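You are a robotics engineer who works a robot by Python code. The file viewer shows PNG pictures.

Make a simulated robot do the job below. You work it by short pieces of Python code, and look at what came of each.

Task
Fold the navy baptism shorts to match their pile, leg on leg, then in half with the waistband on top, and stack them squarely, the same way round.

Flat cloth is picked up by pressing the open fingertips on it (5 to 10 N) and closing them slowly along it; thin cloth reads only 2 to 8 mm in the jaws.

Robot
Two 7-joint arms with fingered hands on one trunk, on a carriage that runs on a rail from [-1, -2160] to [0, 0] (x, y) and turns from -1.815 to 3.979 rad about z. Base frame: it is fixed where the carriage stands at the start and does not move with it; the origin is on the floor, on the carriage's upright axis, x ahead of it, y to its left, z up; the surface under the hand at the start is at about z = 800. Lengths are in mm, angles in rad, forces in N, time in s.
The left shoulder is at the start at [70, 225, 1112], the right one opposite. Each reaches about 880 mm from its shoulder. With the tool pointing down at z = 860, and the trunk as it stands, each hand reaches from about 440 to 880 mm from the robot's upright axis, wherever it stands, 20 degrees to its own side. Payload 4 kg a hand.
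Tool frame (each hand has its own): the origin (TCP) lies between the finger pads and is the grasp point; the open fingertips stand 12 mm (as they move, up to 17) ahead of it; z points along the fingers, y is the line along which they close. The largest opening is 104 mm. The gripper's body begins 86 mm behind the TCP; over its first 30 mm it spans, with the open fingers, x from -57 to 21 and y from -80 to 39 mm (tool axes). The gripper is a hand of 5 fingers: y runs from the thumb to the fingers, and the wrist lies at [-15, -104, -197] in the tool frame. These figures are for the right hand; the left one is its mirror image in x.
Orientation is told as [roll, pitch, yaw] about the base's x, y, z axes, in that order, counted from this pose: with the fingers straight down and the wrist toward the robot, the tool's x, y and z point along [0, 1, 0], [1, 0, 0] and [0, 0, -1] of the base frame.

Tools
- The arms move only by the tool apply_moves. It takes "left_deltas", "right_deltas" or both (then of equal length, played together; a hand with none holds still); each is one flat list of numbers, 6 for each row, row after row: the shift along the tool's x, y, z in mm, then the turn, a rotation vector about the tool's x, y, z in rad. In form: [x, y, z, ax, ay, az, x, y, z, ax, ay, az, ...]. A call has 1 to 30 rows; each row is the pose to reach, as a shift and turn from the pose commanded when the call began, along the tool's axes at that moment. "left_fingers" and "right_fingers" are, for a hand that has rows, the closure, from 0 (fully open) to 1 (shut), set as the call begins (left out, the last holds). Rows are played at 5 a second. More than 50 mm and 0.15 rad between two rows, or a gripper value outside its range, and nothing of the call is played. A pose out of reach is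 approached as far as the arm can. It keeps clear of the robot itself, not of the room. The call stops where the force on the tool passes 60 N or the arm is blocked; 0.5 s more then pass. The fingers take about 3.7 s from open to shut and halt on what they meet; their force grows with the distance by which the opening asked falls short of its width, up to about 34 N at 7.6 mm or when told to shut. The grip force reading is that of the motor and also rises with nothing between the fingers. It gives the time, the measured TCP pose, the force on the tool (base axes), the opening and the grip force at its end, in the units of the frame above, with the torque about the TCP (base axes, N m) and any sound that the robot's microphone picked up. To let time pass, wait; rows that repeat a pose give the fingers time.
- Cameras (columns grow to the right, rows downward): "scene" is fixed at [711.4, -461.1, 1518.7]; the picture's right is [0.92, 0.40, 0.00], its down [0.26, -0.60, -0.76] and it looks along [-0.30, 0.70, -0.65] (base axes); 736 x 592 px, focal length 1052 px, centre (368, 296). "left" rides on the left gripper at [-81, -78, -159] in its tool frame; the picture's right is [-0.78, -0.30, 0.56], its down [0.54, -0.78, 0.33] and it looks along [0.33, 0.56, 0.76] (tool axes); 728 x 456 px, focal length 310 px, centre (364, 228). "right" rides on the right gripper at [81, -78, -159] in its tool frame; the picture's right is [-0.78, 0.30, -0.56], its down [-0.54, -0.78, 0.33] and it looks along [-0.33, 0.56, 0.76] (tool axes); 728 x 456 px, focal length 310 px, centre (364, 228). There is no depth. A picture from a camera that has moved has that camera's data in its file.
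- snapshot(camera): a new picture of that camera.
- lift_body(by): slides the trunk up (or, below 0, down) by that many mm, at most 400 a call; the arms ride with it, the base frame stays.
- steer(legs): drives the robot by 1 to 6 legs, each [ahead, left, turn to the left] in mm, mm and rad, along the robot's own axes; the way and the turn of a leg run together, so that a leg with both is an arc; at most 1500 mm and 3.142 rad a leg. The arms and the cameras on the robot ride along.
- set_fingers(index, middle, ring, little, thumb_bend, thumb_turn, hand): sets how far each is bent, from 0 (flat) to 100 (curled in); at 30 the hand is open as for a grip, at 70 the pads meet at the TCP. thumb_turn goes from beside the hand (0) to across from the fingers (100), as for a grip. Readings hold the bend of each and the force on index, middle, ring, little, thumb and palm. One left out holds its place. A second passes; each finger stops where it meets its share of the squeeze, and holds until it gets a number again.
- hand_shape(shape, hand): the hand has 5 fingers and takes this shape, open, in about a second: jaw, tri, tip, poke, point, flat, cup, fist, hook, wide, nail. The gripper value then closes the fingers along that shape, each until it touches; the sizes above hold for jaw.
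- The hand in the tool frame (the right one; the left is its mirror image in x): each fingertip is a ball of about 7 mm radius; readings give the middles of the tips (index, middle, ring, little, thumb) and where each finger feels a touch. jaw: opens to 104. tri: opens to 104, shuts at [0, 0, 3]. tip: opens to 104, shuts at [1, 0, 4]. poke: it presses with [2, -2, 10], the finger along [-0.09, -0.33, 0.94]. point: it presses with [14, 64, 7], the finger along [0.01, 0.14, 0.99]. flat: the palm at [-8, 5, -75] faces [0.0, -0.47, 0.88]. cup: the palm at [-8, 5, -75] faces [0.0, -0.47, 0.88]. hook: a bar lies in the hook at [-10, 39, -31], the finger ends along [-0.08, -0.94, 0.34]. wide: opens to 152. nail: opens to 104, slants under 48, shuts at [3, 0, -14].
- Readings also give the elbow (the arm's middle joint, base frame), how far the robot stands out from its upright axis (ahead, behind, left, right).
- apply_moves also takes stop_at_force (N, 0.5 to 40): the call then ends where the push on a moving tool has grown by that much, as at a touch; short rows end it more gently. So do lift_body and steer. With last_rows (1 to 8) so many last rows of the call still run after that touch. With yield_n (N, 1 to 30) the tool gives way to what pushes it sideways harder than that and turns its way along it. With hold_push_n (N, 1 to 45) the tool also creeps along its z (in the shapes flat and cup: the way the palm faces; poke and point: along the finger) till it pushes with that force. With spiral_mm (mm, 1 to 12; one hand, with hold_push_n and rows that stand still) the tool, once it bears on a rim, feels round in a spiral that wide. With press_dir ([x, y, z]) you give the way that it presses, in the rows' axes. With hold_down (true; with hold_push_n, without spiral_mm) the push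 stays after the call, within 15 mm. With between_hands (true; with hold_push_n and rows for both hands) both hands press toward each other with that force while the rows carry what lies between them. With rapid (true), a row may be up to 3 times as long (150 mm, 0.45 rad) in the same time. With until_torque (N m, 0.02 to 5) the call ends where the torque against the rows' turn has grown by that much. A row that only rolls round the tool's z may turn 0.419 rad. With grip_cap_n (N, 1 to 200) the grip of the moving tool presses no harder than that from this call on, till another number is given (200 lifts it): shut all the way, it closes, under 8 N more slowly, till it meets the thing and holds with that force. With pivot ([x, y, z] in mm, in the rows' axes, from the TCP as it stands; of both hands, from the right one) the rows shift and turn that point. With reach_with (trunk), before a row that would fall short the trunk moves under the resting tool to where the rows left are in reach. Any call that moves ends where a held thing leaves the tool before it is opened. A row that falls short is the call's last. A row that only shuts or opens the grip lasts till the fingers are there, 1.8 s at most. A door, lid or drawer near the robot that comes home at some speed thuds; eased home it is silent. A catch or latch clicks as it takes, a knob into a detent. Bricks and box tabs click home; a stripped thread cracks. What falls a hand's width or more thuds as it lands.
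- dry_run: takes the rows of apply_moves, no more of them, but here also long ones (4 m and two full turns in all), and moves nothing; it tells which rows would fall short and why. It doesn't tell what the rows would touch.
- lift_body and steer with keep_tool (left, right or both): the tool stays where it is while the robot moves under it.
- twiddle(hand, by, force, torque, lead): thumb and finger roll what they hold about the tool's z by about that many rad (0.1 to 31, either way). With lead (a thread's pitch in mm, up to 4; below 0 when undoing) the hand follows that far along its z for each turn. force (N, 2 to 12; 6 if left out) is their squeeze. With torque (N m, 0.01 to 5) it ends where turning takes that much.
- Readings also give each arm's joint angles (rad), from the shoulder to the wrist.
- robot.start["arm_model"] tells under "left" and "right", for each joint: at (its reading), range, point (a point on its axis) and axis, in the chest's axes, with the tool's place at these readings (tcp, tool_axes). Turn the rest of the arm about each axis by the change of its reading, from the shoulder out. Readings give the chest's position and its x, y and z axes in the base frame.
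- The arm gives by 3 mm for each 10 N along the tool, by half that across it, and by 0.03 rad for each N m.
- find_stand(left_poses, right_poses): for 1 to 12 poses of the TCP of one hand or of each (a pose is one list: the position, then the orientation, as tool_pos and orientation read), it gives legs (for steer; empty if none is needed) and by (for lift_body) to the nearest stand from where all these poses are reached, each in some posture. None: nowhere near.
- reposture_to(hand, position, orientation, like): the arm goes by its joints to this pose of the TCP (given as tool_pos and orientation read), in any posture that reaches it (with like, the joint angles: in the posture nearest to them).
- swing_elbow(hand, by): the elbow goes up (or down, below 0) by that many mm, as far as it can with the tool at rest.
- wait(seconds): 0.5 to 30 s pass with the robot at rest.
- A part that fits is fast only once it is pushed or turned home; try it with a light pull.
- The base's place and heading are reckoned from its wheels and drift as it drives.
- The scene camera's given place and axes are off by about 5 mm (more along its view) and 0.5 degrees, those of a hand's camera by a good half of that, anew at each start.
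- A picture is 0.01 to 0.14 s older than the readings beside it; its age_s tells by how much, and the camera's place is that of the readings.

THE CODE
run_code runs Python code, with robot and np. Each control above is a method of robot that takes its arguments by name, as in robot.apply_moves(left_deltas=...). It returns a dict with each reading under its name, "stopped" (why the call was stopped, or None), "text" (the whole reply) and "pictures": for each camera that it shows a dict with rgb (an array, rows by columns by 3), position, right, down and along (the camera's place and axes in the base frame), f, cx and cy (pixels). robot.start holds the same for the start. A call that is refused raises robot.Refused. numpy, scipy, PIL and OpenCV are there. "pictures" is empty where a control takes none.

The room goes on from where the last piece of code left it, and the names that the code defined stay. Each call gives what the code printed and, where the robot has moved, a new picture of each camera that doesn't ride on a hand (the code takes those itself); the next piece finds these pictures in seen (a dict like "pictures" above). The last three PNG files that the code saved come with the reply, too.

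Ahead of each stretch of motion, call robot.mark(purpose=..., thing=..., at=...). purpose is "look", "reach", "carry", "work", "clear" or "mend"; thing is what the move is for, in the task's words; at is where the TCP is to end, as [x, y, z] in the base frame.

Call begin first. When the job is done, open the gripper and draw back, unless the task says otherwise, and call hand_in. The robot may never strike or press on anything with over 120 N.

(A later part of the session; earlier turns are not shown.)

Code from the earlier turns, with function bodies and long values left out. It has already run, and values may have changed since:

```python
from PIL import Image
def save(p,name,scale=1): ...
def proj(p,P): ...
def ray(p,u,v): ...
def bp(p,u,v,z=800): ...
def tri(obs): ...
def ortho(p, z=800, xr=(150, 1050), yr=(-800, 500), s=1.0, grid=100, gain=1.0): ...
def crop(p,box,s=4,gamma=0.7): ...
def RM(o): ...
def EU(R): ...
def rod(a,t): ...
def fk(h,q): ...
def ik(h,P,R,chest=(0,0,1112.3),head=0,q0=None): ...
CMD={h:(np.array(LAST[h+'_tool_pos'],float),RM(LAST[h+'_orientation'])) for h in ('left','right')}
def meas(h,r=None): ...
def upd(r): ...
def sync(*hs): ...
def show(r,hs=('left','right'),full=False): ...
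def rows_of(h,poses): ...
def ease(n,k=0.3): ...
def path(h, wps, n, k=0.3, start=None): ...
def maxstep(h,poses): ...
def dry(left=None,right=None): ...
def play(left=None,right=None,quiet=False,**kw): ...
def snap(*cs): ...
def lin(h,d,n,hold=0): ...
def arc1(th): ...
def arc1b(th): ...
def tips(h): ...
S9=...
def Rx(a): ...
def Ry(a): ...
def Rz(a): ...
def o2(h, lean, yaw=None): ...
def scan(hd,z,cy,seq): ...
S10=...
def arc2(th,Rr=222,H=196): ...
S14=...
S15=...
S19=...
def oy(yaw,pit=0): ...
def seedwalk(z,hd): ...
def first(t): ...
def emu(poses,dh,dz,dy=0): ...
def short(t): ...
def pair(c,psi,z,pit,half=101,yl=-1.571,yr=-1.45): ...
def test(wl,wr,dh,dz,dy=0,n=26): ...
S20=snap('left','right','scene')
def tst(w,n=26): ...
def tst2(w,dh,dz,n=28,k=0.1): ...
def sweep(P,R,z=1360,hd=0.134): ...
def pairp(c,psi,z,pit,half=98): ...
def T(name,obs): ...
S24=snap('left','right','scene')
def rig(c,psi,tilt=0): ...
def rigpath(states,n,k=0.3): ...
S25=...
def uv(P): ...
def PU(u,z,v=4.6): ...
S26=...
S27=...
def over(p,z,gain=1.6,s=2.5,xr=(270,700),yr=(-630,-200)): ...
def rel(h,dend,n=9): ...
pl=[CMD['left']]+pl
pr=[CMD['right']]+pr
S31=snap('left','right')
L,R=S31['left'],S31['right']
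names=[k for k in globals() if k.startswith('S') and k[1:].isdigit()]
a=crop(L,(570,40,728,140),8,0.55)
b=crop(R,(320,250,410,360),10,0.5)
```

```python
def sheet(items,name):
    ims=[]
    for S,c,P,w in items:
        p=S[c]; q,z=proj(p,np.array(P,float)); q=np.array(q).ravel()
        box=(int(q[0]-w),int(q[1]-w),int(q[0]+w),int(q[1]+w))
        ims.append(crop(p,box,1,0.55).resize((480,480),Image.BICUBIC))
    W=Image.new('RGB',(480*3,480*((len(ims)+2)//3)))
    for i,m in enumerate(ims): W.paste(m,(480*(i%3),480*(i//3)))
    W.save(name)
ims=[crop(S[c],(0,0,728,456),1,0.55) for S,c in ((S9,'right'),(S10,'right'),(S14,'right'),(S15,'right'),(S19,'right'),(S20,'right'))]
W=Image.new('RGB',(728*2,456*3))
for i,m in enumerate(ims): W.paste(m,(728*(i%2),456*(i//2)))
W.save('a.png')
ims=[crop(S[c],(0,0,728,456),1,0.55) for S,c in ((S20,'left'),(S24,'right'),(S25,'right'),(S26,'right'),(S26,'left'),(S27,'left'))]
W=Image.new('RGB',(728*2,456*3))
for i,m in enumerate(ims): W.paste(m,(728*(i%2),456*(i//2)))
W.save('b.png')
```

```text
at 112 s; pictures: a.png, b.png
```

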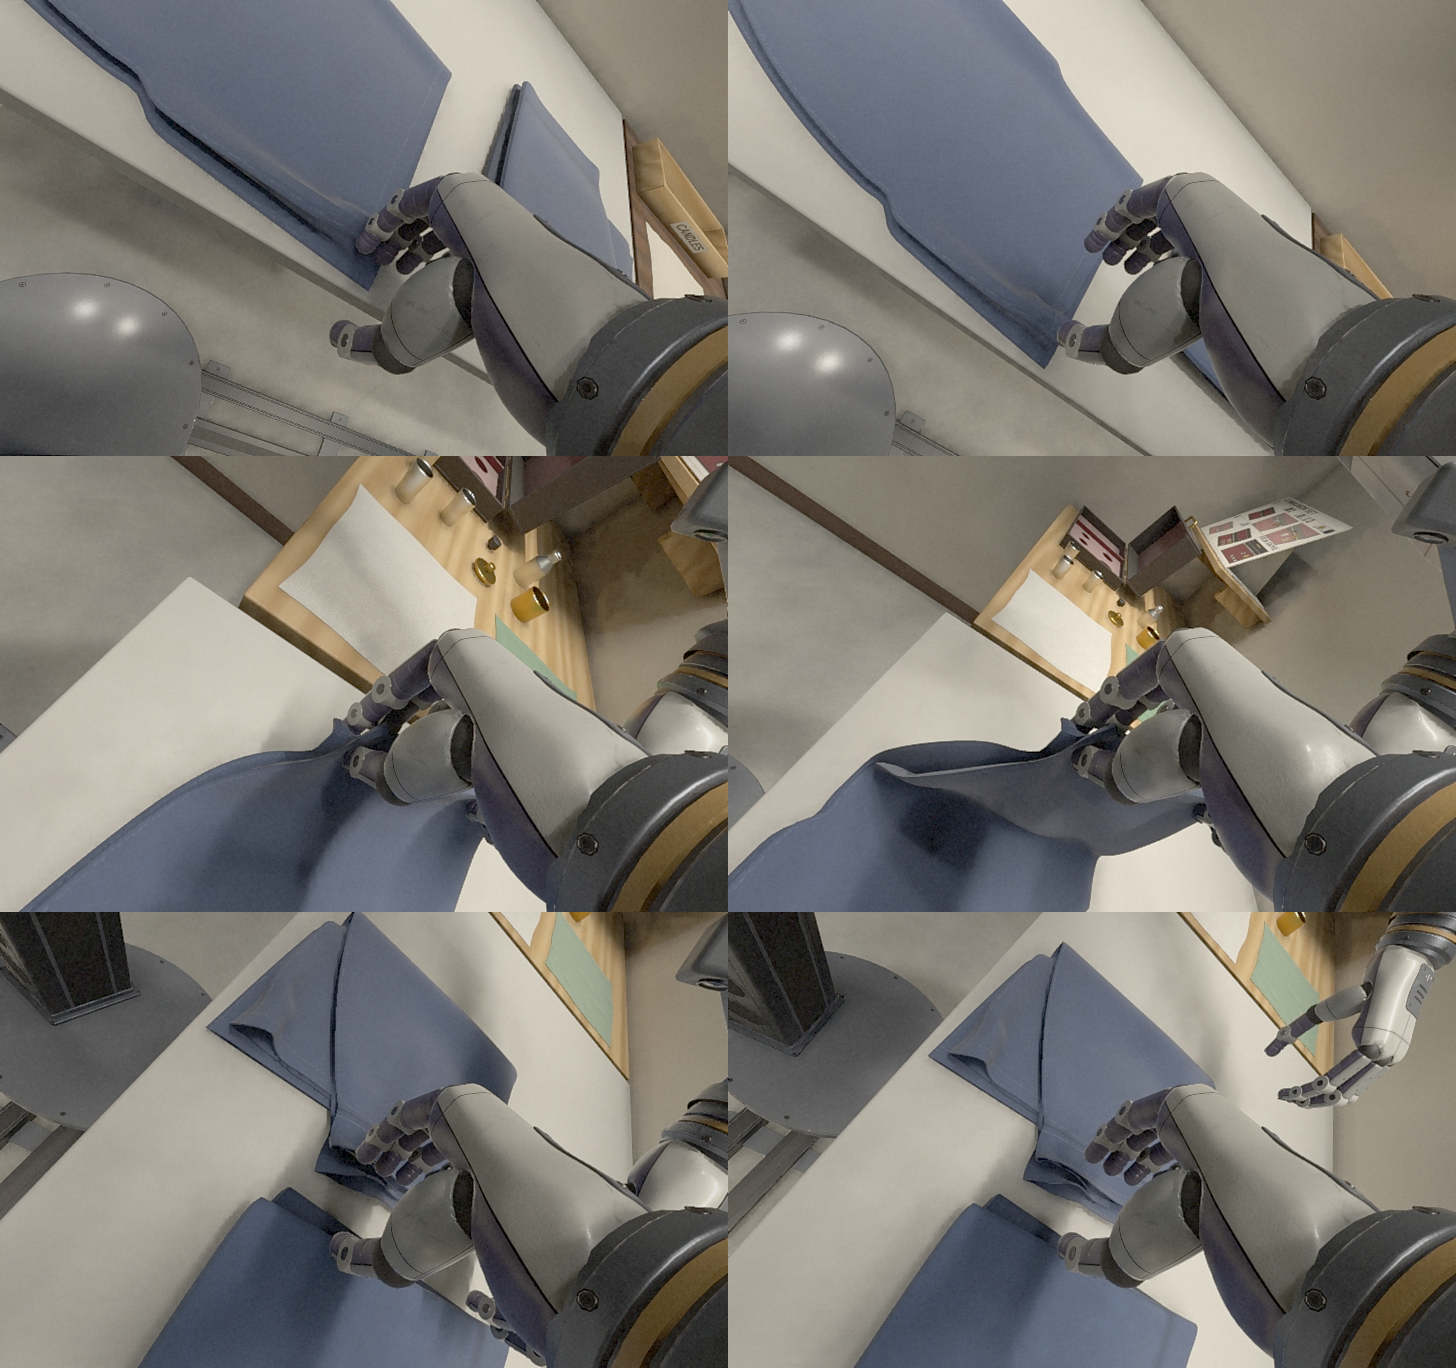

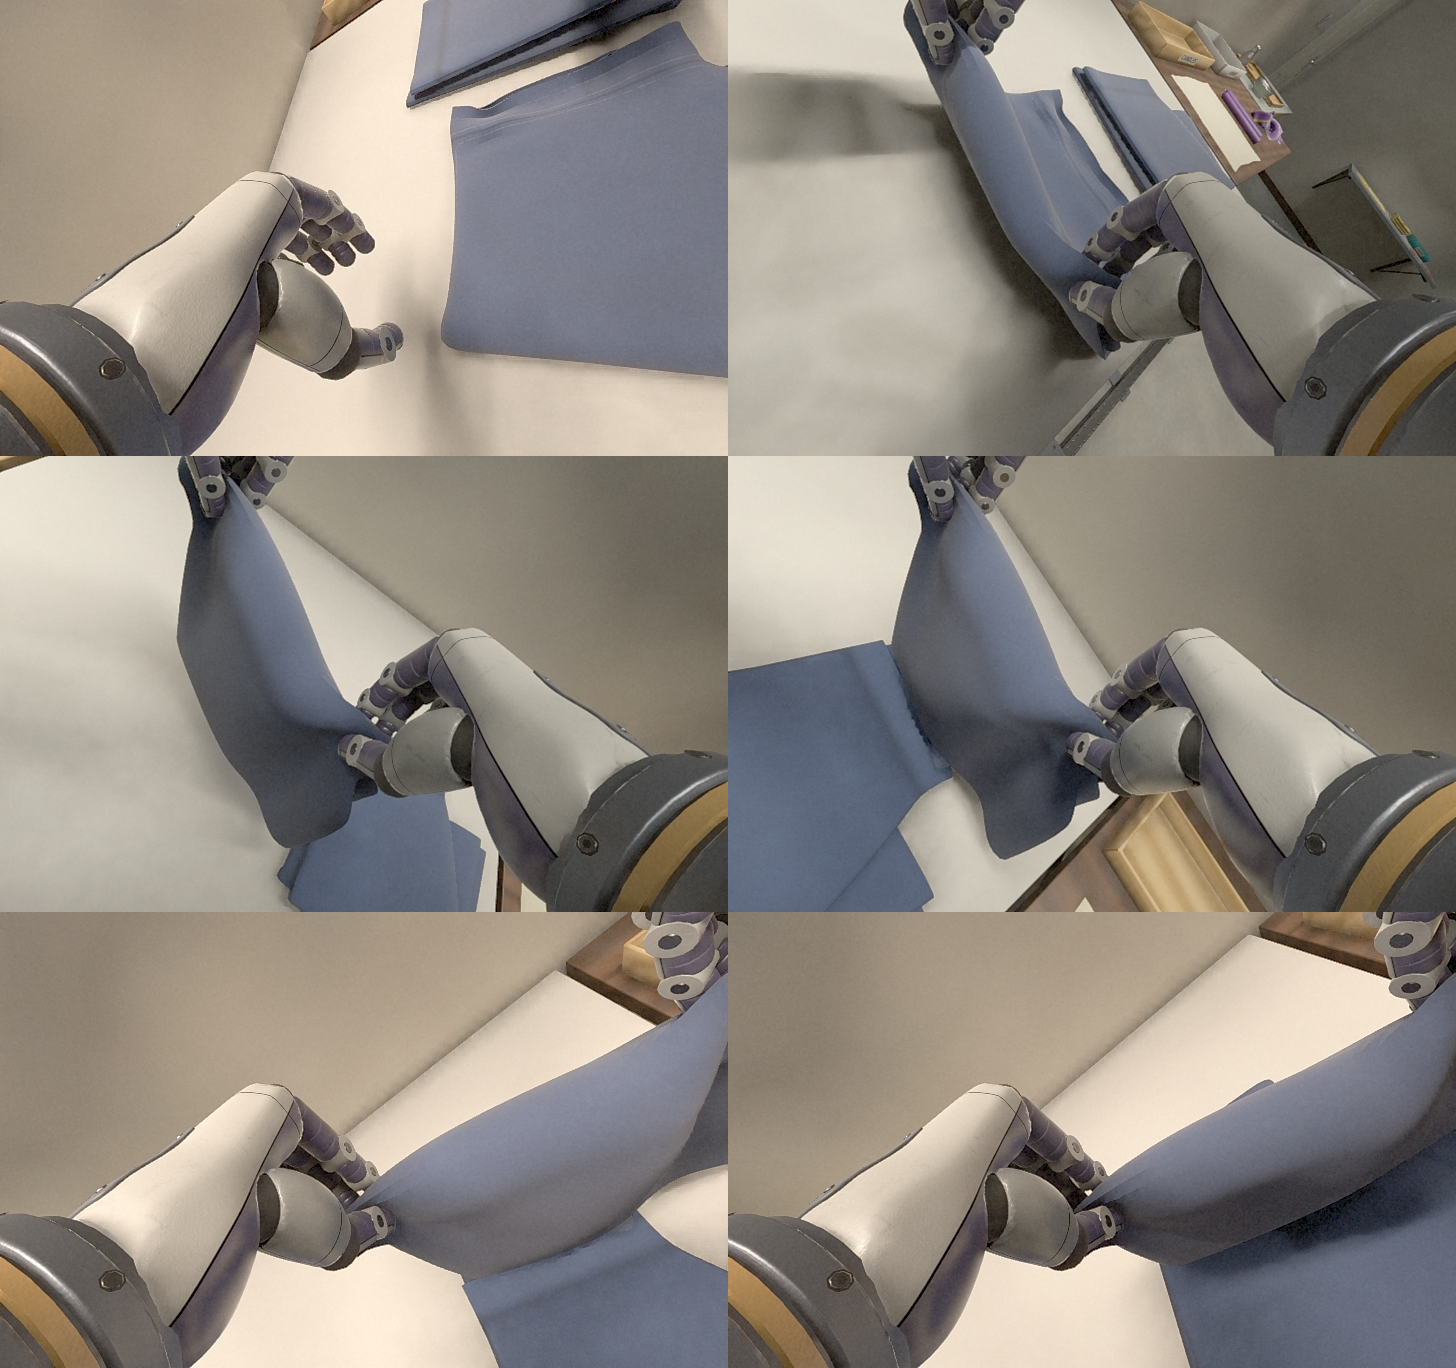

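```python
a=crop(S19['right'],(195,50,345,200),5,0.55); b=crop(S20['right'],(190,80,340,230),5,0.55)
W=Image.new('RGB',(1500,750)); W.paste(a,(0,0)); W.paste(b,(750,0)); W.save('a.png')
a=crop(S25['right'],(250,270,400,420),5,0.45); b=crop(S26['right'],(240,270,390,420),5,0.45)
W=Image.new('RGB',(1500,750)); W.paste(a,(0,0)); W.paste(b,(750,0)); W.save('b.png')
a=crop(S10['right'],(220,240,370,390),5,0.5); b=crop(S9['right'],(260,160,410,310),5,0.5)
W=Image.new('RGB',(1500,750)); W.paste(a,(0,0)); W.paste(b,(750,0)); W.save('c.png')
```

```text
at 112 s; pictures: a.png, b.png, c.png
```

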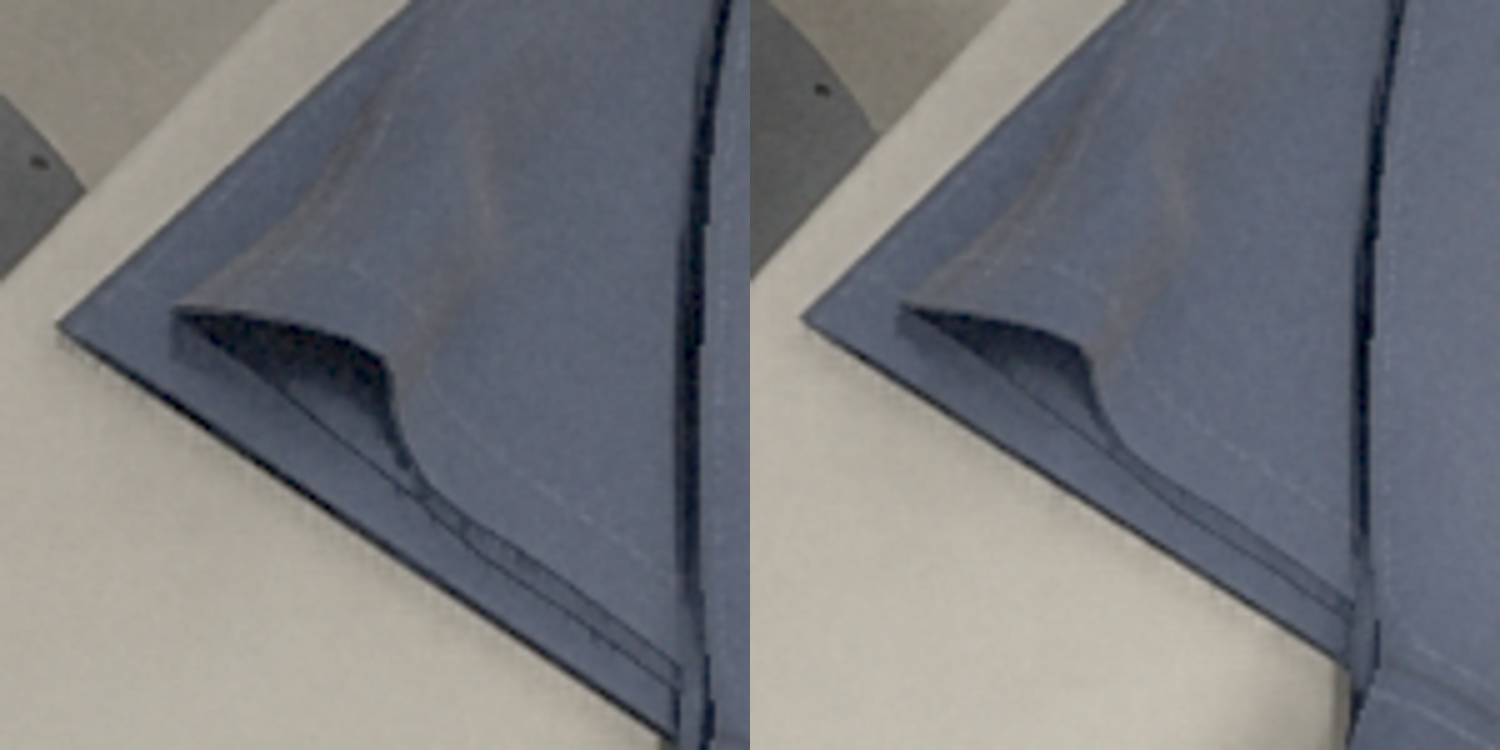

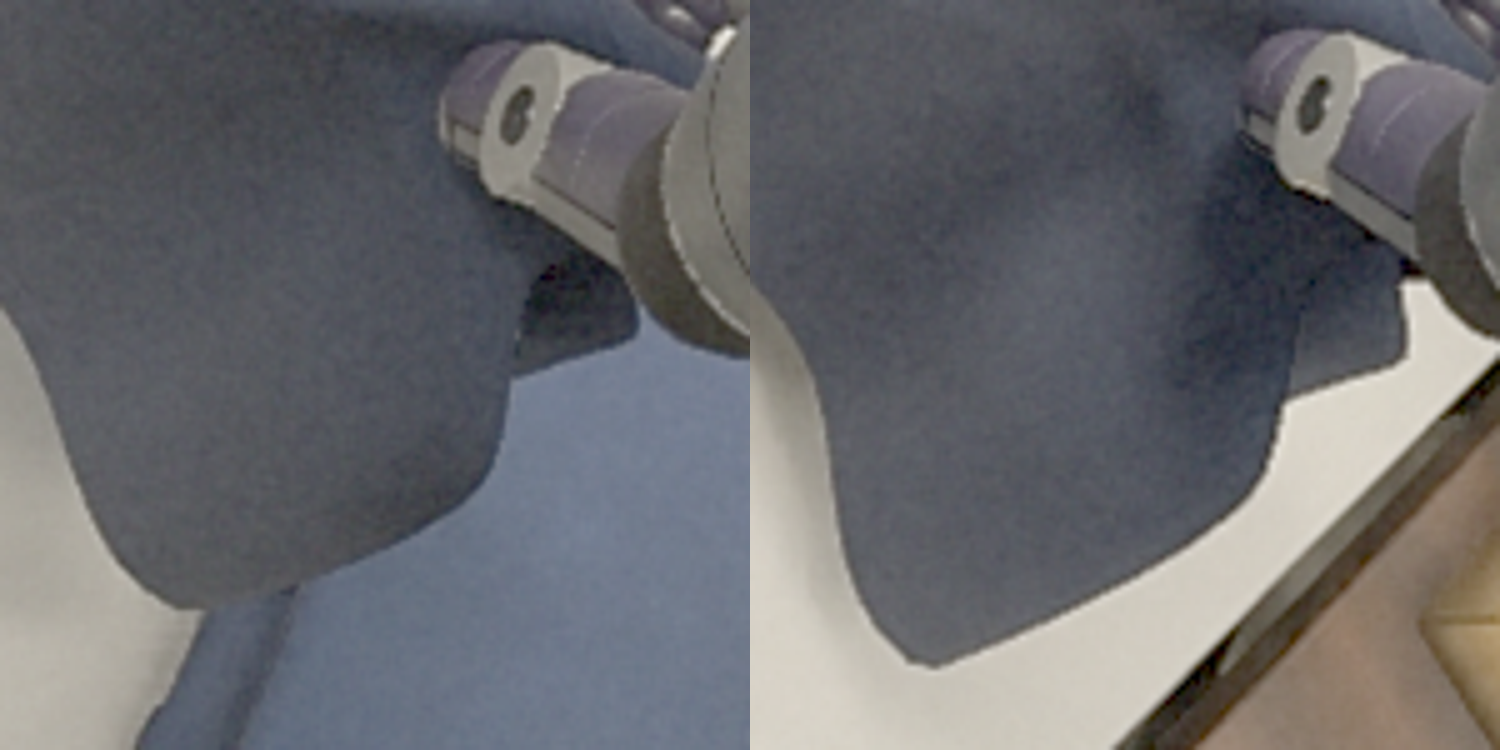

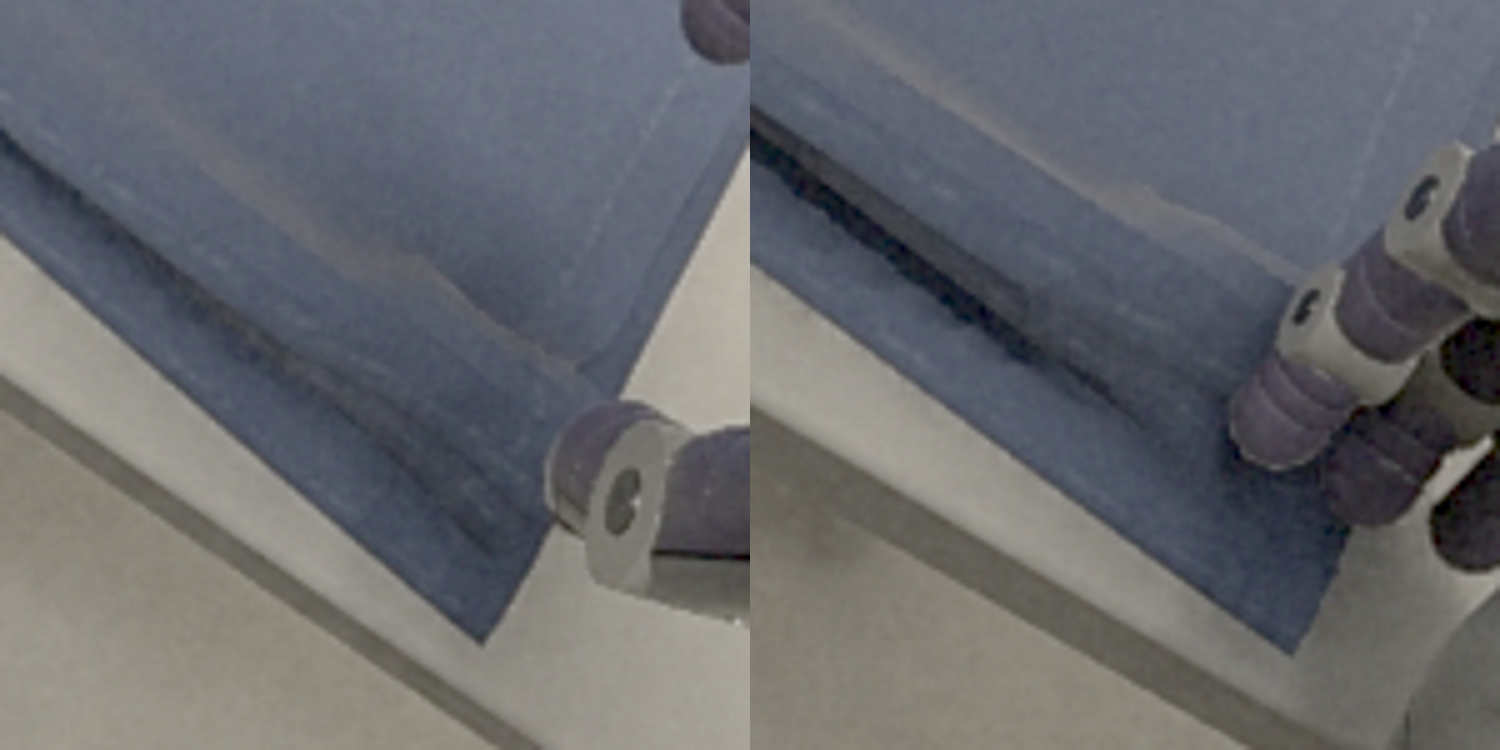

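```python
Rm=meas('right'); tt=(tips('right')-Rm[0])@Rm[1]; print(np.round(tt,1))
ortho(S26['right'],z=800,xr=(200,1000),yr=(-1000,-300),s=1.0,gain=1.6).save('a.png')
def at_tip(P,Rt):   # TCP so that the middle fingertip's centre is at P
    return np.array(P,float)-Rt@tt[1]
for yaw in (1.5,1.3,1.1):
    Rt=oy(yaw,-0.15)
    wp=[(at_tip((528,-518,925),Rt),Rt),(at_tip((526,-529,890),Rt),Rt)]
    pa=path('right',wp,10)
    pb=[(at_tip(P,Rt),Rt) for P in ((525,-540,873),(524,-550,858),(523,-560,848),(523,-562,836))]
    t=dry(None,pa+pb); print(yaw,maxstep('right',pa),t[:700],'\n')
```

```text
[[  5.5  36.6   4.4]
 [-11.8  35.3   3.3]
 [-27.6  35.9  -0.4]
 [-42.9  37.8 -11.9]
 [  0.4 -36.5   3.2]]
1.5 (np.float64(22.71702962807195), 0.13491559421761248) every row is in reach
right fingertips at the last pose, as now bent (base frame): [[505.0, -560.0, 835.0], [522.0, -563.0, 835.0], [539.0, -563.0, 839.0], [554.0, -564.0, 852.0], [506.0, -633.0, 825.0]] 

1.3 (np.float64(21.665627693706316), 0.10938135534911349) every row is in reach
right fingertips at the last pose, as now bent (base frame): [[506.0, -557.0, 835.0], [522.0, -562.0, 835.0], [538.0, -567.0, 839.0], [553.0, -570.0, 852.0], [492.0, -628.0, 825.0]] 

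1.1 (np.float64(20.575133206472668), 0.08384739357043815) every row is in reach
right fingertips at the last pose, as now bent (base frame): [[507.0, -554.0, 835.0], [522.0, -562.0, 835.0], [537.0, -570.0, 839.0], [550.0, -576.0, 852.0], [480.0, -621.0, 825.0]]
at 112 s; pictures: scene, a.png
```

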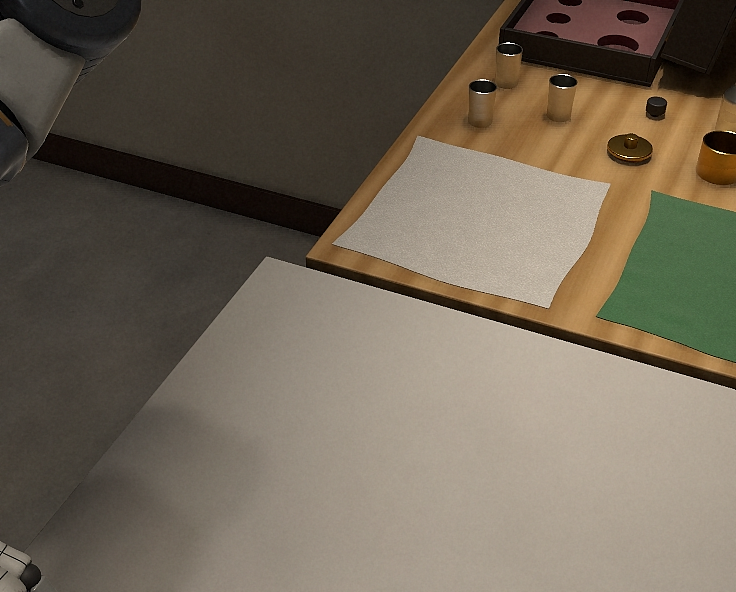

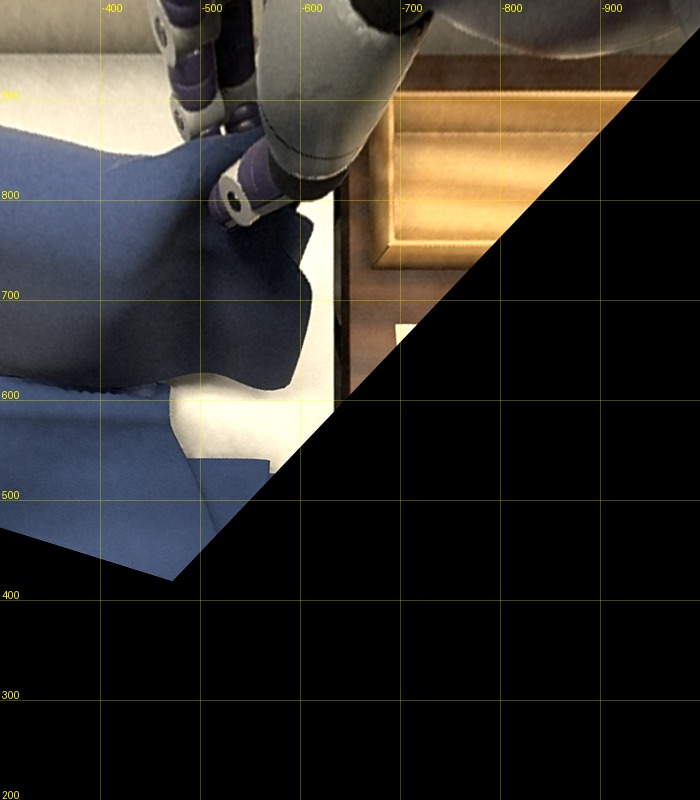

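```python
Rt=oy(1.45,-0.10)
wp=[(at_tip((521,-517,930),Rt),Rt),(at_tip((525,-526,893),Rt),Rt)]
pa=path('right',wp,10)
t=dry(None,pa); print(t[:300],maxstep('right',pa))
assert t.startswith('every row')
robot.mark(purpose='reach',thing='raised hem corner of the shorts',at=[float(x) for x in pa[-1][0]])
r=play(None,pa); print(tips('right'))
S32=snap('left','right')
crop(S32['left'],(0,0,728,456),2,0.7).save('l.png'); crop(S32['right'],(0,0,728,456),2,0.6).save('r.png')
```

```text
every row is in reach
right fingertips at the last pose, as now bent (base frame): [[507.0, -524.0, 892.0], [524.0, -527.0, 892.0], [541.0, -528.0, 896.0], [556.0, -529.0, 909.0], [504.0, -597.0, 886.0]] (np.float64(23.506009283781594), 0.12939164114335686)
stopped: None | clock 114.4 | chest [0.2, -312.4, 1440.6] [-0.9, -310.5, 0.138]
  right [509.1, -559.7, 892.8] [0.0, -0.106, 1.45] F [0.2, -0.2, 0.1] open 57.0 grip 0.2 ff [0.1, 0.0, 0.0, 0.0, 0.0, 0.0]
     q [0.374, 0.838, -0.756, 1.189, 1.841, -0.972, -1.599] elbow [232.0, -754.0, 1225.0]
  >> right joints allow a turn about the tool's z of: [0.698, -1.92]
[[ 508.1 -522.4  892.3]
 [ 525.1 -525.9  893.3]
 [ 540.8 -527.6  897. ]
 [ 556.1 -528.8  908.6]
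 [ 504.4 -595.3  885.8]]
at 114 s; pictures: scene, l.png, r.png
```

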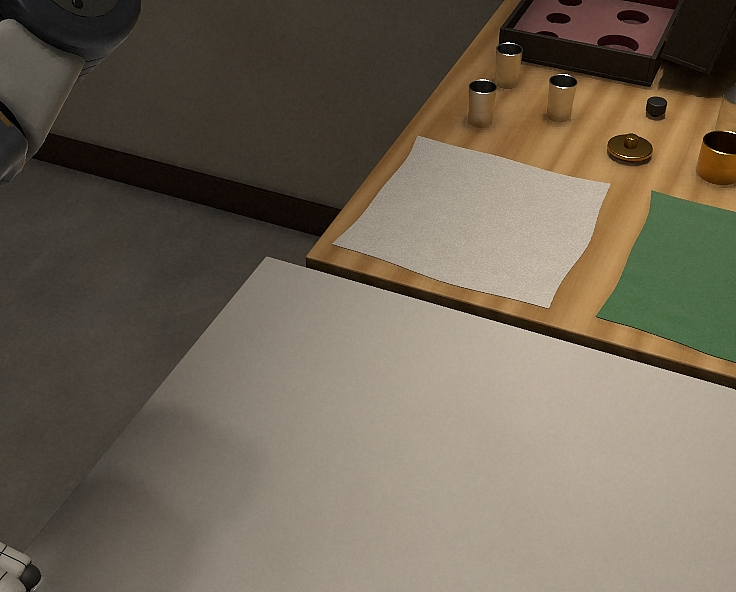

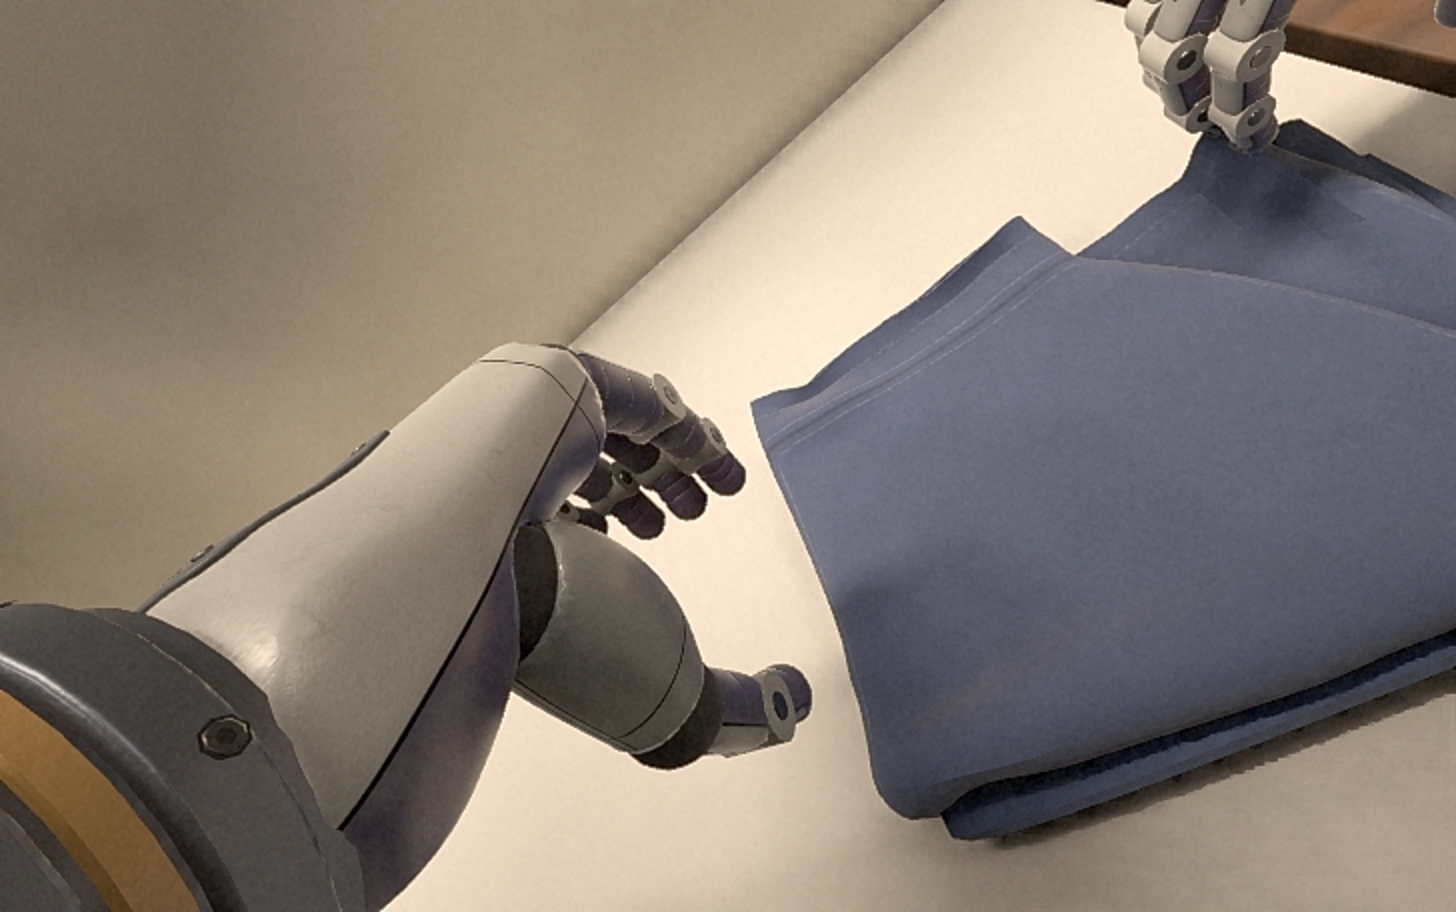

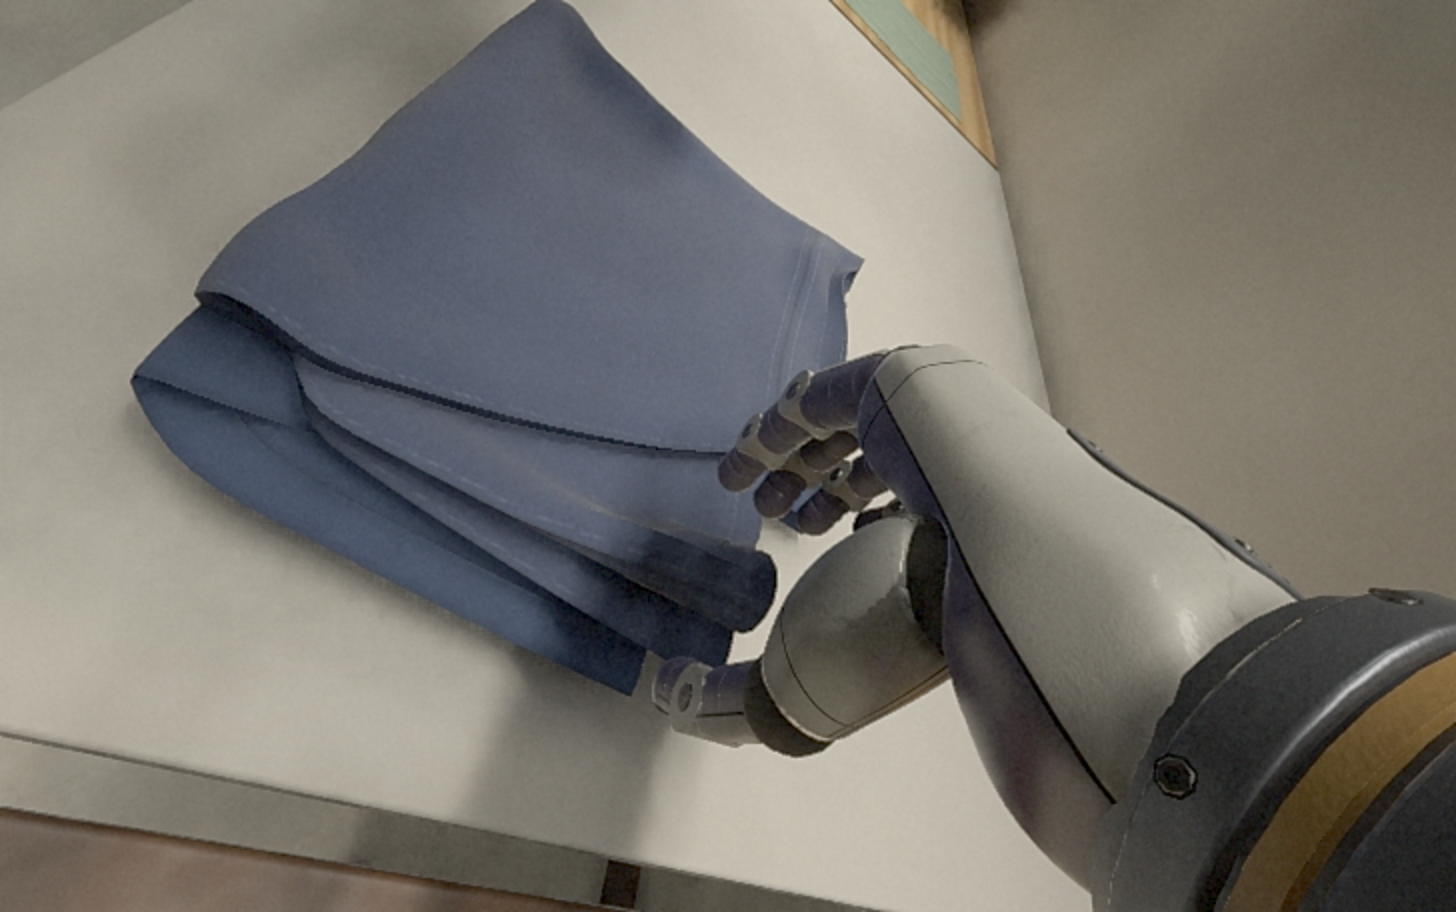

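```python
R2=S32['right']
im=crop(R2,(240,210,420,360),8,0.45); im.save('a.png')
for z in (835,845,855,865,875):
    print(z,[np.round(bp(R2,u/2,v/2,z)).tolist() for u,v in ((757,548),(776,575),(765,615),(740,632),(728,660))])
```

```text
835 [[561.0, -508.0, 835.0], [573.0, -517.0, 835.0], [570.0, -537.0, 835.0], [558.0, -549.0, 835.0], [554.0, -562.0, 835.0]]
845 [[554.0, -515.0, 845.0], [566.0, -523.0, 845.0], [562.0, -542.0, 845.0], [551.0, -554.0, 845.0], [547.0, -566.0, 845.0]]
855 [[547.0, -521.0, 855.0], [558.0, -529.0, 855.0], [555.0, -548.0, 855.0], [544.0, -558.0, 855.0], [540.0, -570.0, 855.0]]
865 [[540.0, -528.0, 865.0], [551.0, -535.0, 865.0], [547.0, -553.0, 865.0], [537.0, -563.0, 865.0], [534.0, -574.0, 865.0]]
875 [[533.0, -534.0, 875.0], [543.0, -541.0, 875.0], [540.0, -558.0, 875.0], [530.0, -567.0, 875.0], [527.0, -578.0, 875.0]]
at 114 s; pictures: a.png
```

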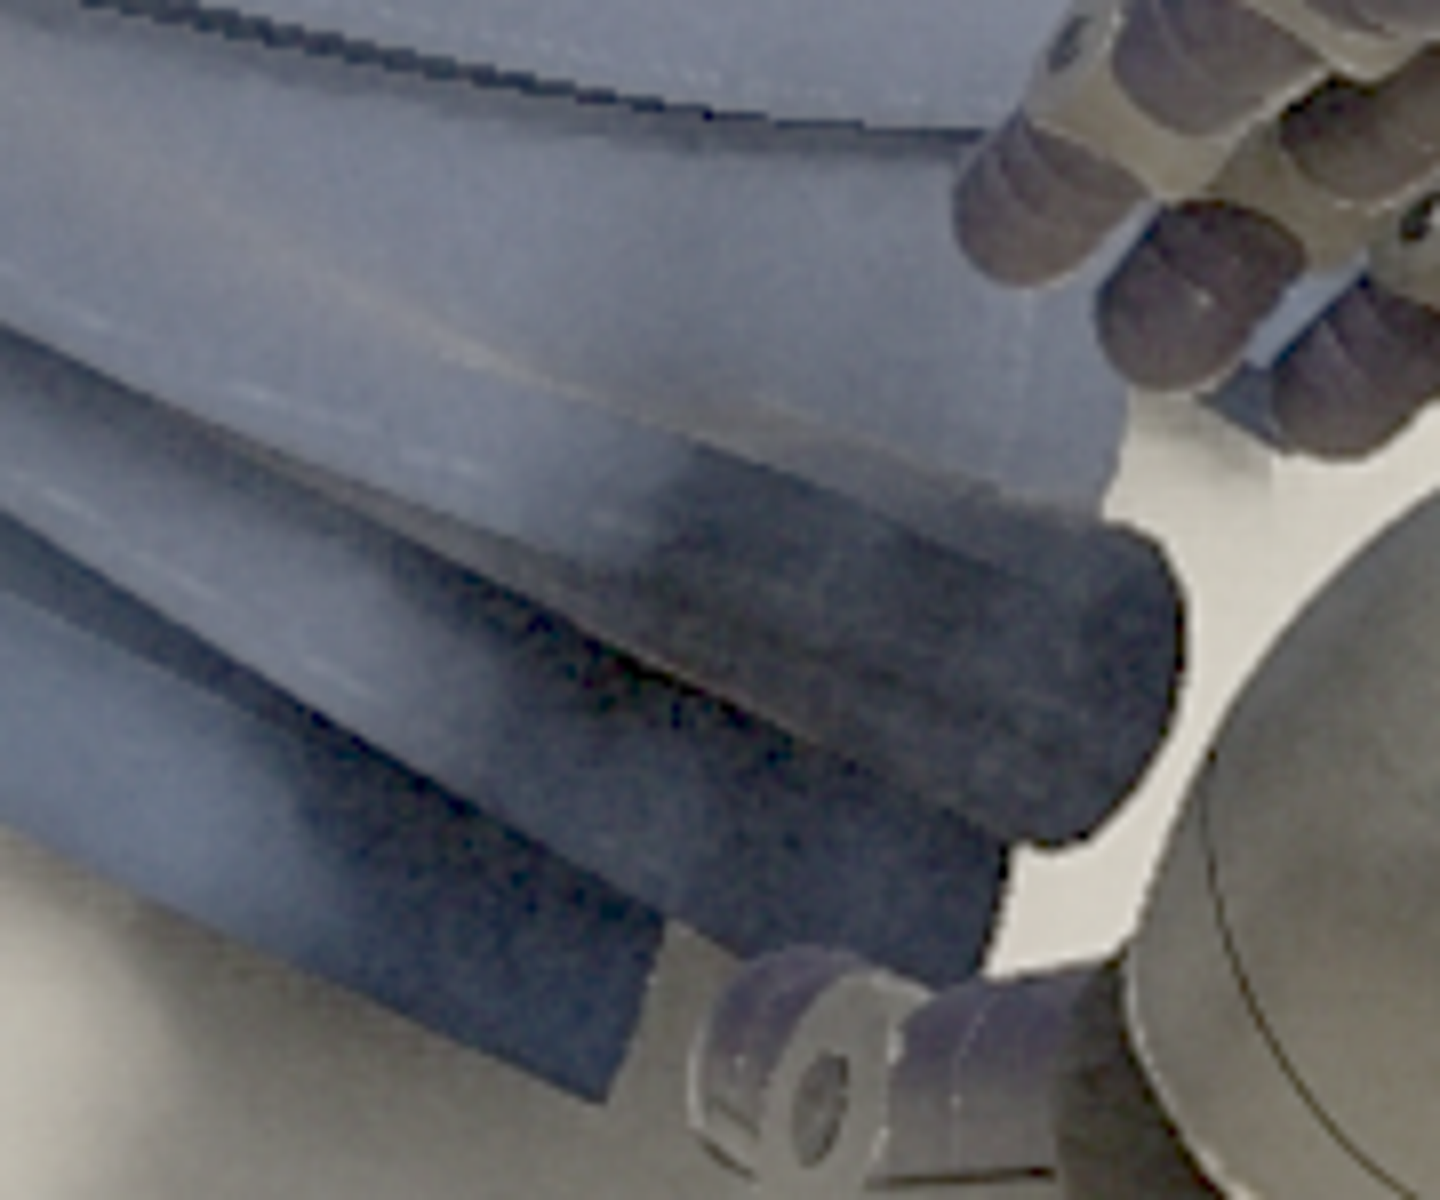

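```python
P=[(524,-531,885),(524,-536,877),(523,-541,869),(523,-546,862),(522,-551,856),(522,-555,851),(522,-558,846),(522,-559,841),(522,-559,836),(522,-559,836)]
pb=[(at_tip(p,Rt),Rt) for p in P]
robot.mark(purpose='work',thing='raised hem corner of the shorts',at=[float(x) for x in pb[-1][0]])
r=play(None,pb,stop_at_force=4); print(tips('right'))
S33=snap('left','right')
crop(S33['left'],(364,0,728,228),4,0.6).save('l.png'); crop(S33['right'],(0,0,728,456),2,0.5).save('r.png')
```

```text
stopped: stopped in row 10 (right hand): the force on the tool changed by as much as was asked; the commanded pose now lies on the row's line, as far along as the tool got | clock 117.7 | chest [-0.0, -312.6, 1440.6] [-0.9, -310.5, 0.138]
  right [506.1, -591.7, 843.3] [-0.002, -0.11, 1.45] F [-0.5, -0.3, 3.4] open 57.4 grip 0.1 ff [0.1, 0.1, 0.0, 0.1, 0.0, 0.0]
     q [0.375, 0.74, -0.71, 0.916, 1.881, -1.035, -1.831] elbow [238.0, -729.0, 1204.0]
  >> right joints allow a turn about the tool's z of: [0.698, -1.571]
  >> stopped in row 10 (right hand): the force on the tool changed by as much as was asked; the commanded pose now lies on the row's line, as far along as the tool got
[[ 505.1 -554.4  842.9]
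 [ 522.1 -557.9  843.9]
 [ 537.8 -559.7  847.7]
 [ 553.  -560.9  859.4]
 [ 501.4 -627.3  836.1]]
at 118 s; pictures: scene, l.png, r.png
```

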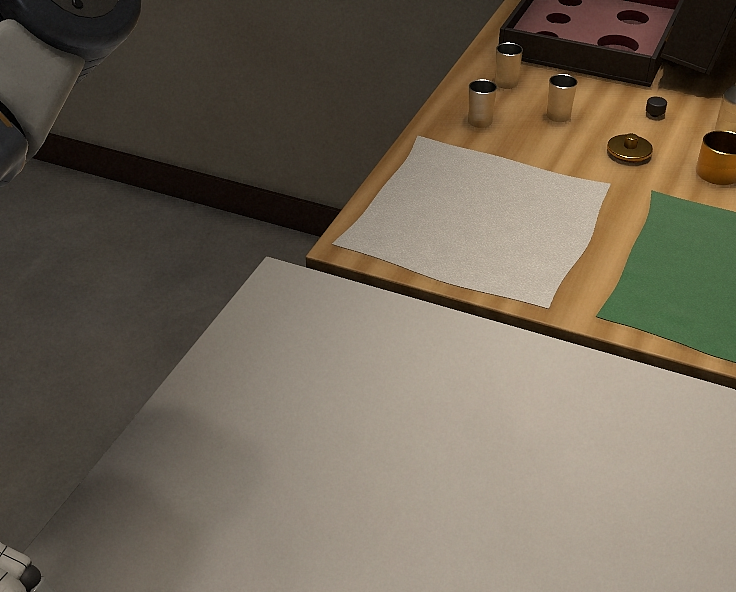

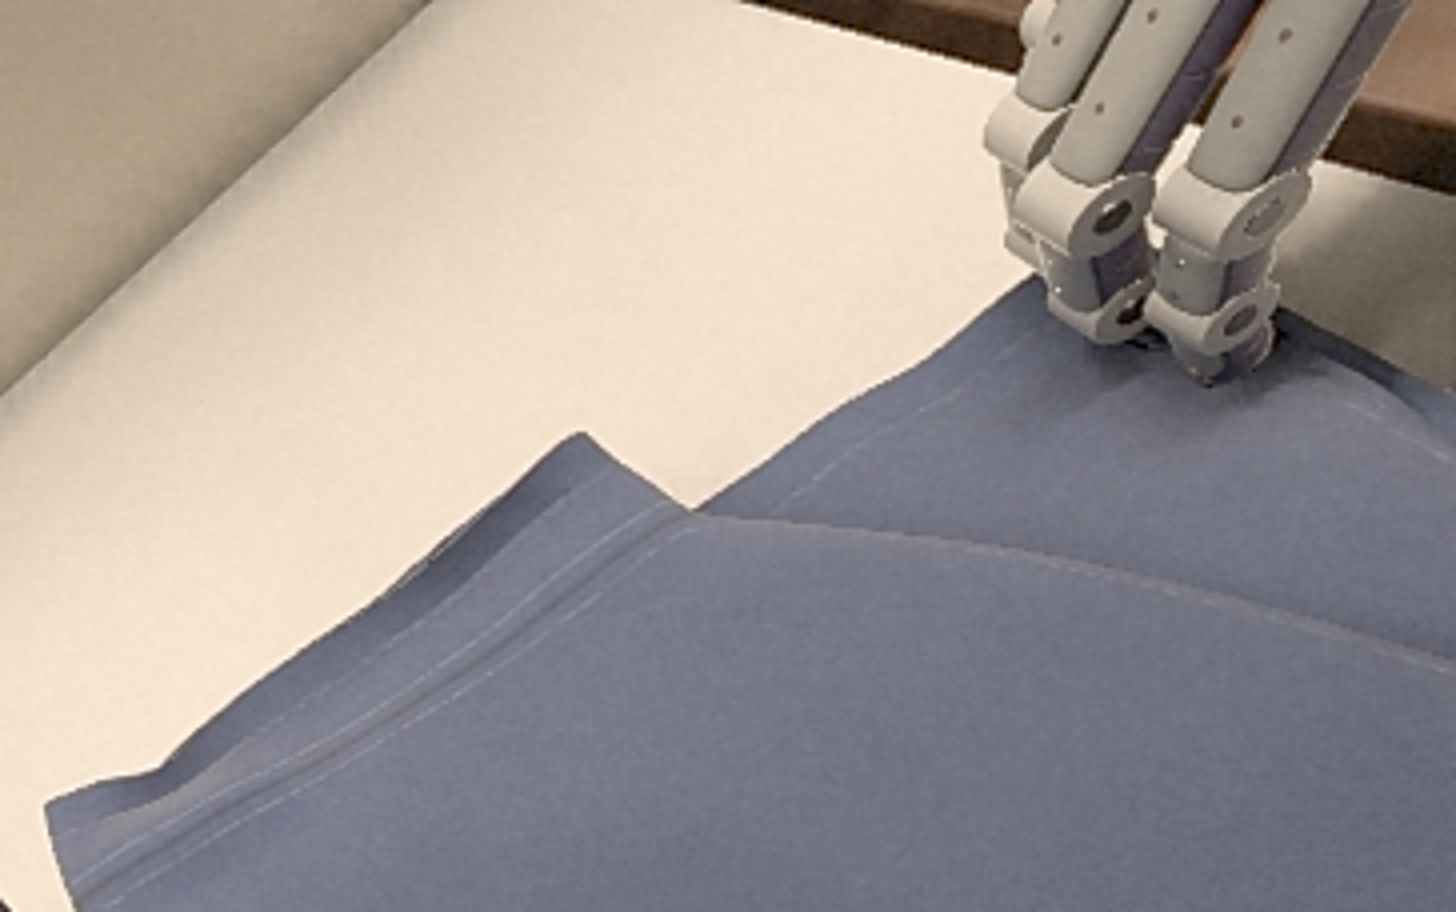

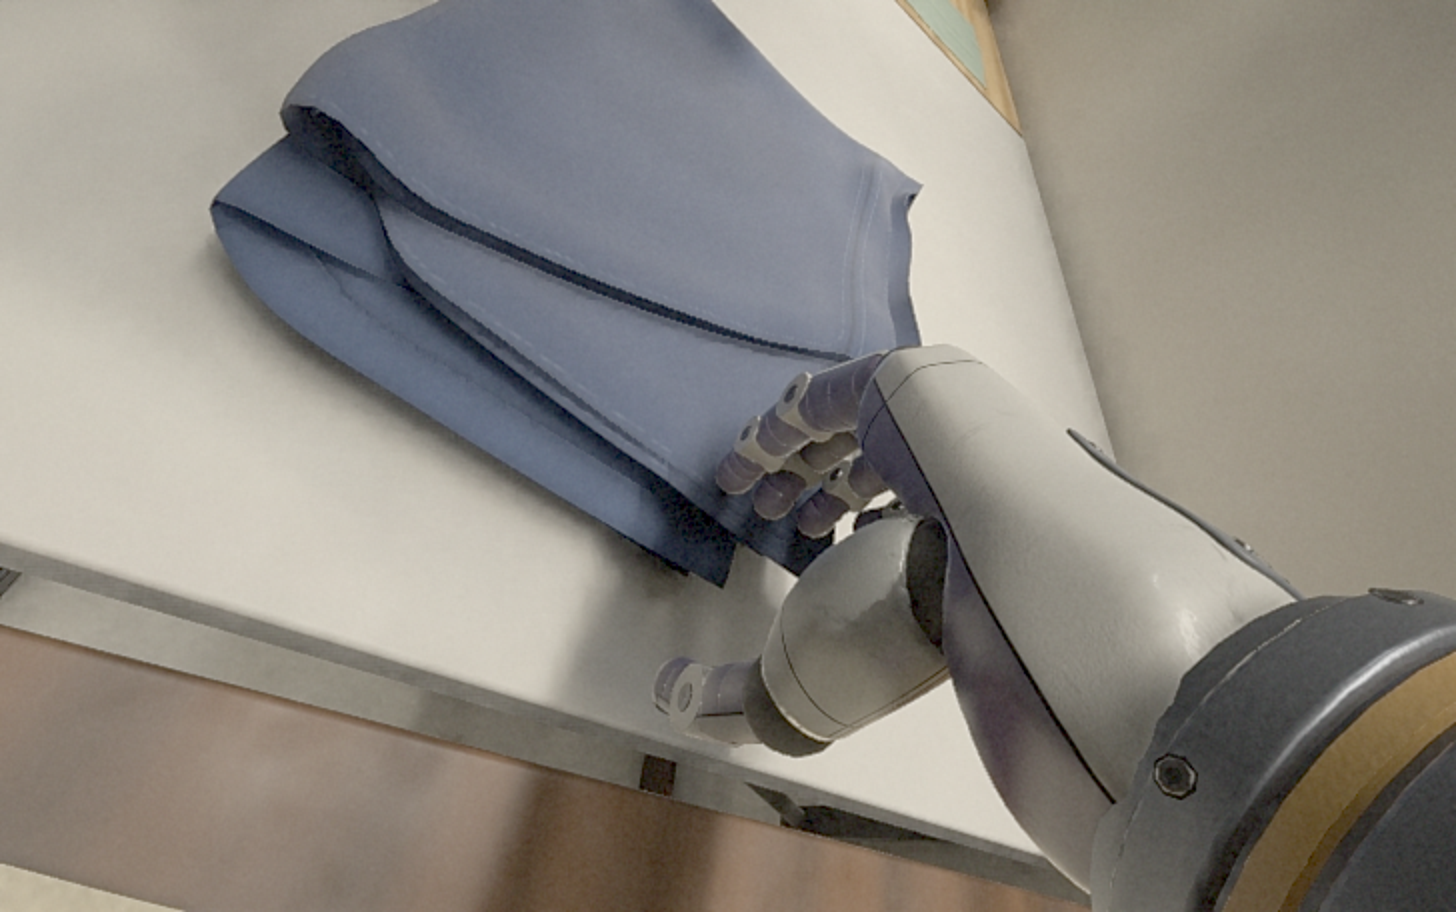

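```python
p0,R0_=CMD['right']
Rend=oy(1.15,-0.15)
first_=[(p0+np.array(d),R0_) for d in ((0,-2,6),(0,-5,17),(0,-8,33))]
rest=path('right',[((485,-598,960),oy(1.3,-0.12)),((460,-595,1020),Rend)],9,0.3,start=first_[-1])
# keep the pace of the lift
pr=first_+rest[1:]
pl0=CMD['left']
pl=path('left',[(pl0[0]+np.array([5,25,55]),pl0[1])],len(pr))
t=dry(pl,pr); print(t[:400],maxstep('right',pr),[np.round(p[0]).tolist() for p in pr])
assert t.startswith('every row')
robot.mark(purpose='clear',thing='navy baptism shorts',at=[float(x) for x in pr[-1][0]])
r=play(pl,pr,left_fingers=0.0,right_fingers=0.0)
S34=snap('left','right')
crop(S34['left'],(0,0,728,456),2,0.7).save('l.png'); crop(S34['right'],(0,0,728,456),2,0.6).save('r.png')
over(S34['left'],845).save('o.png')
```

```text
every row is in reach
left fingertips at the last pose, as now bent (base frame): [[456.0, -275.0, 1029.0], [457.0, -258.0, 1029.0], [457.0, -242.0, 1033.0], [459.0, -227.0, 1045.0], [384.0, -264.0, 1018.0]]
right fingertips at the last pose, as now bent (base frame): [[469.0, -560.0, 1021.0], [484.0, -568.0, 1021.0], [500.0, -574.0, 1025.0], [514.0, -580.0, 1037.0], [445.0, -628.0, 1011.0]] (np.float64(22.550867543226502), 0.05049086229270216) [[506.0, -594.0, 849.0], [506.0, -597.0, 860.0], [506.0, -600.0, 876.0], [502.0, -599.0, 898.0], [497.0, -599.0, 919.0], [491.0, -599.0, 940.0], [485.0, -598.0, 960.0], [478.0, -597.0, 980.0], [470.0, -596.0, 1000.0], [463.0, -595.0, 1014.0], [460.0, -595.0, 1020.0]]
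stopped: None | clock 120.5 | chest [0.2, -312.3, 1441.1] [-0.9, -310.5, 0.138]
  left [420.6, -266.4, 1027.2] [0.002, -0.155, -0.063] F [-0.1, 0.0, -0.3] open 101.0 grip 0.0 ff [0.1, 0.0, 0.0, 0.0, 0.0, 0.1]
     q [0.904, 0.426, -1.717, 2.042, 0.033, -1.466, 1.567] elbow [268.0, 75.0, 1242.0]
  right [460.2, -595.0, 1019.5] [0.0, -0.148, 1.152] F [0.0, -0.5, -0.1] open 98.4 grip 0.0 ff [0.0, 0.0, 0.0, 0.1, 0.0, 0.0]
     q [0.016, 1.312, -0.555, 1.78, 2.002, -0.611, -1.213] elbow [162.0, -846.0, 1344.0]
  >> left joints allow a turn about the tool's z of: [1.571, -1.047]
  >> right joints allow a turn about the tool's z of: [0.349, -2.618]
at 120 s; pictures: scene, l.png, r.png, o.png
```

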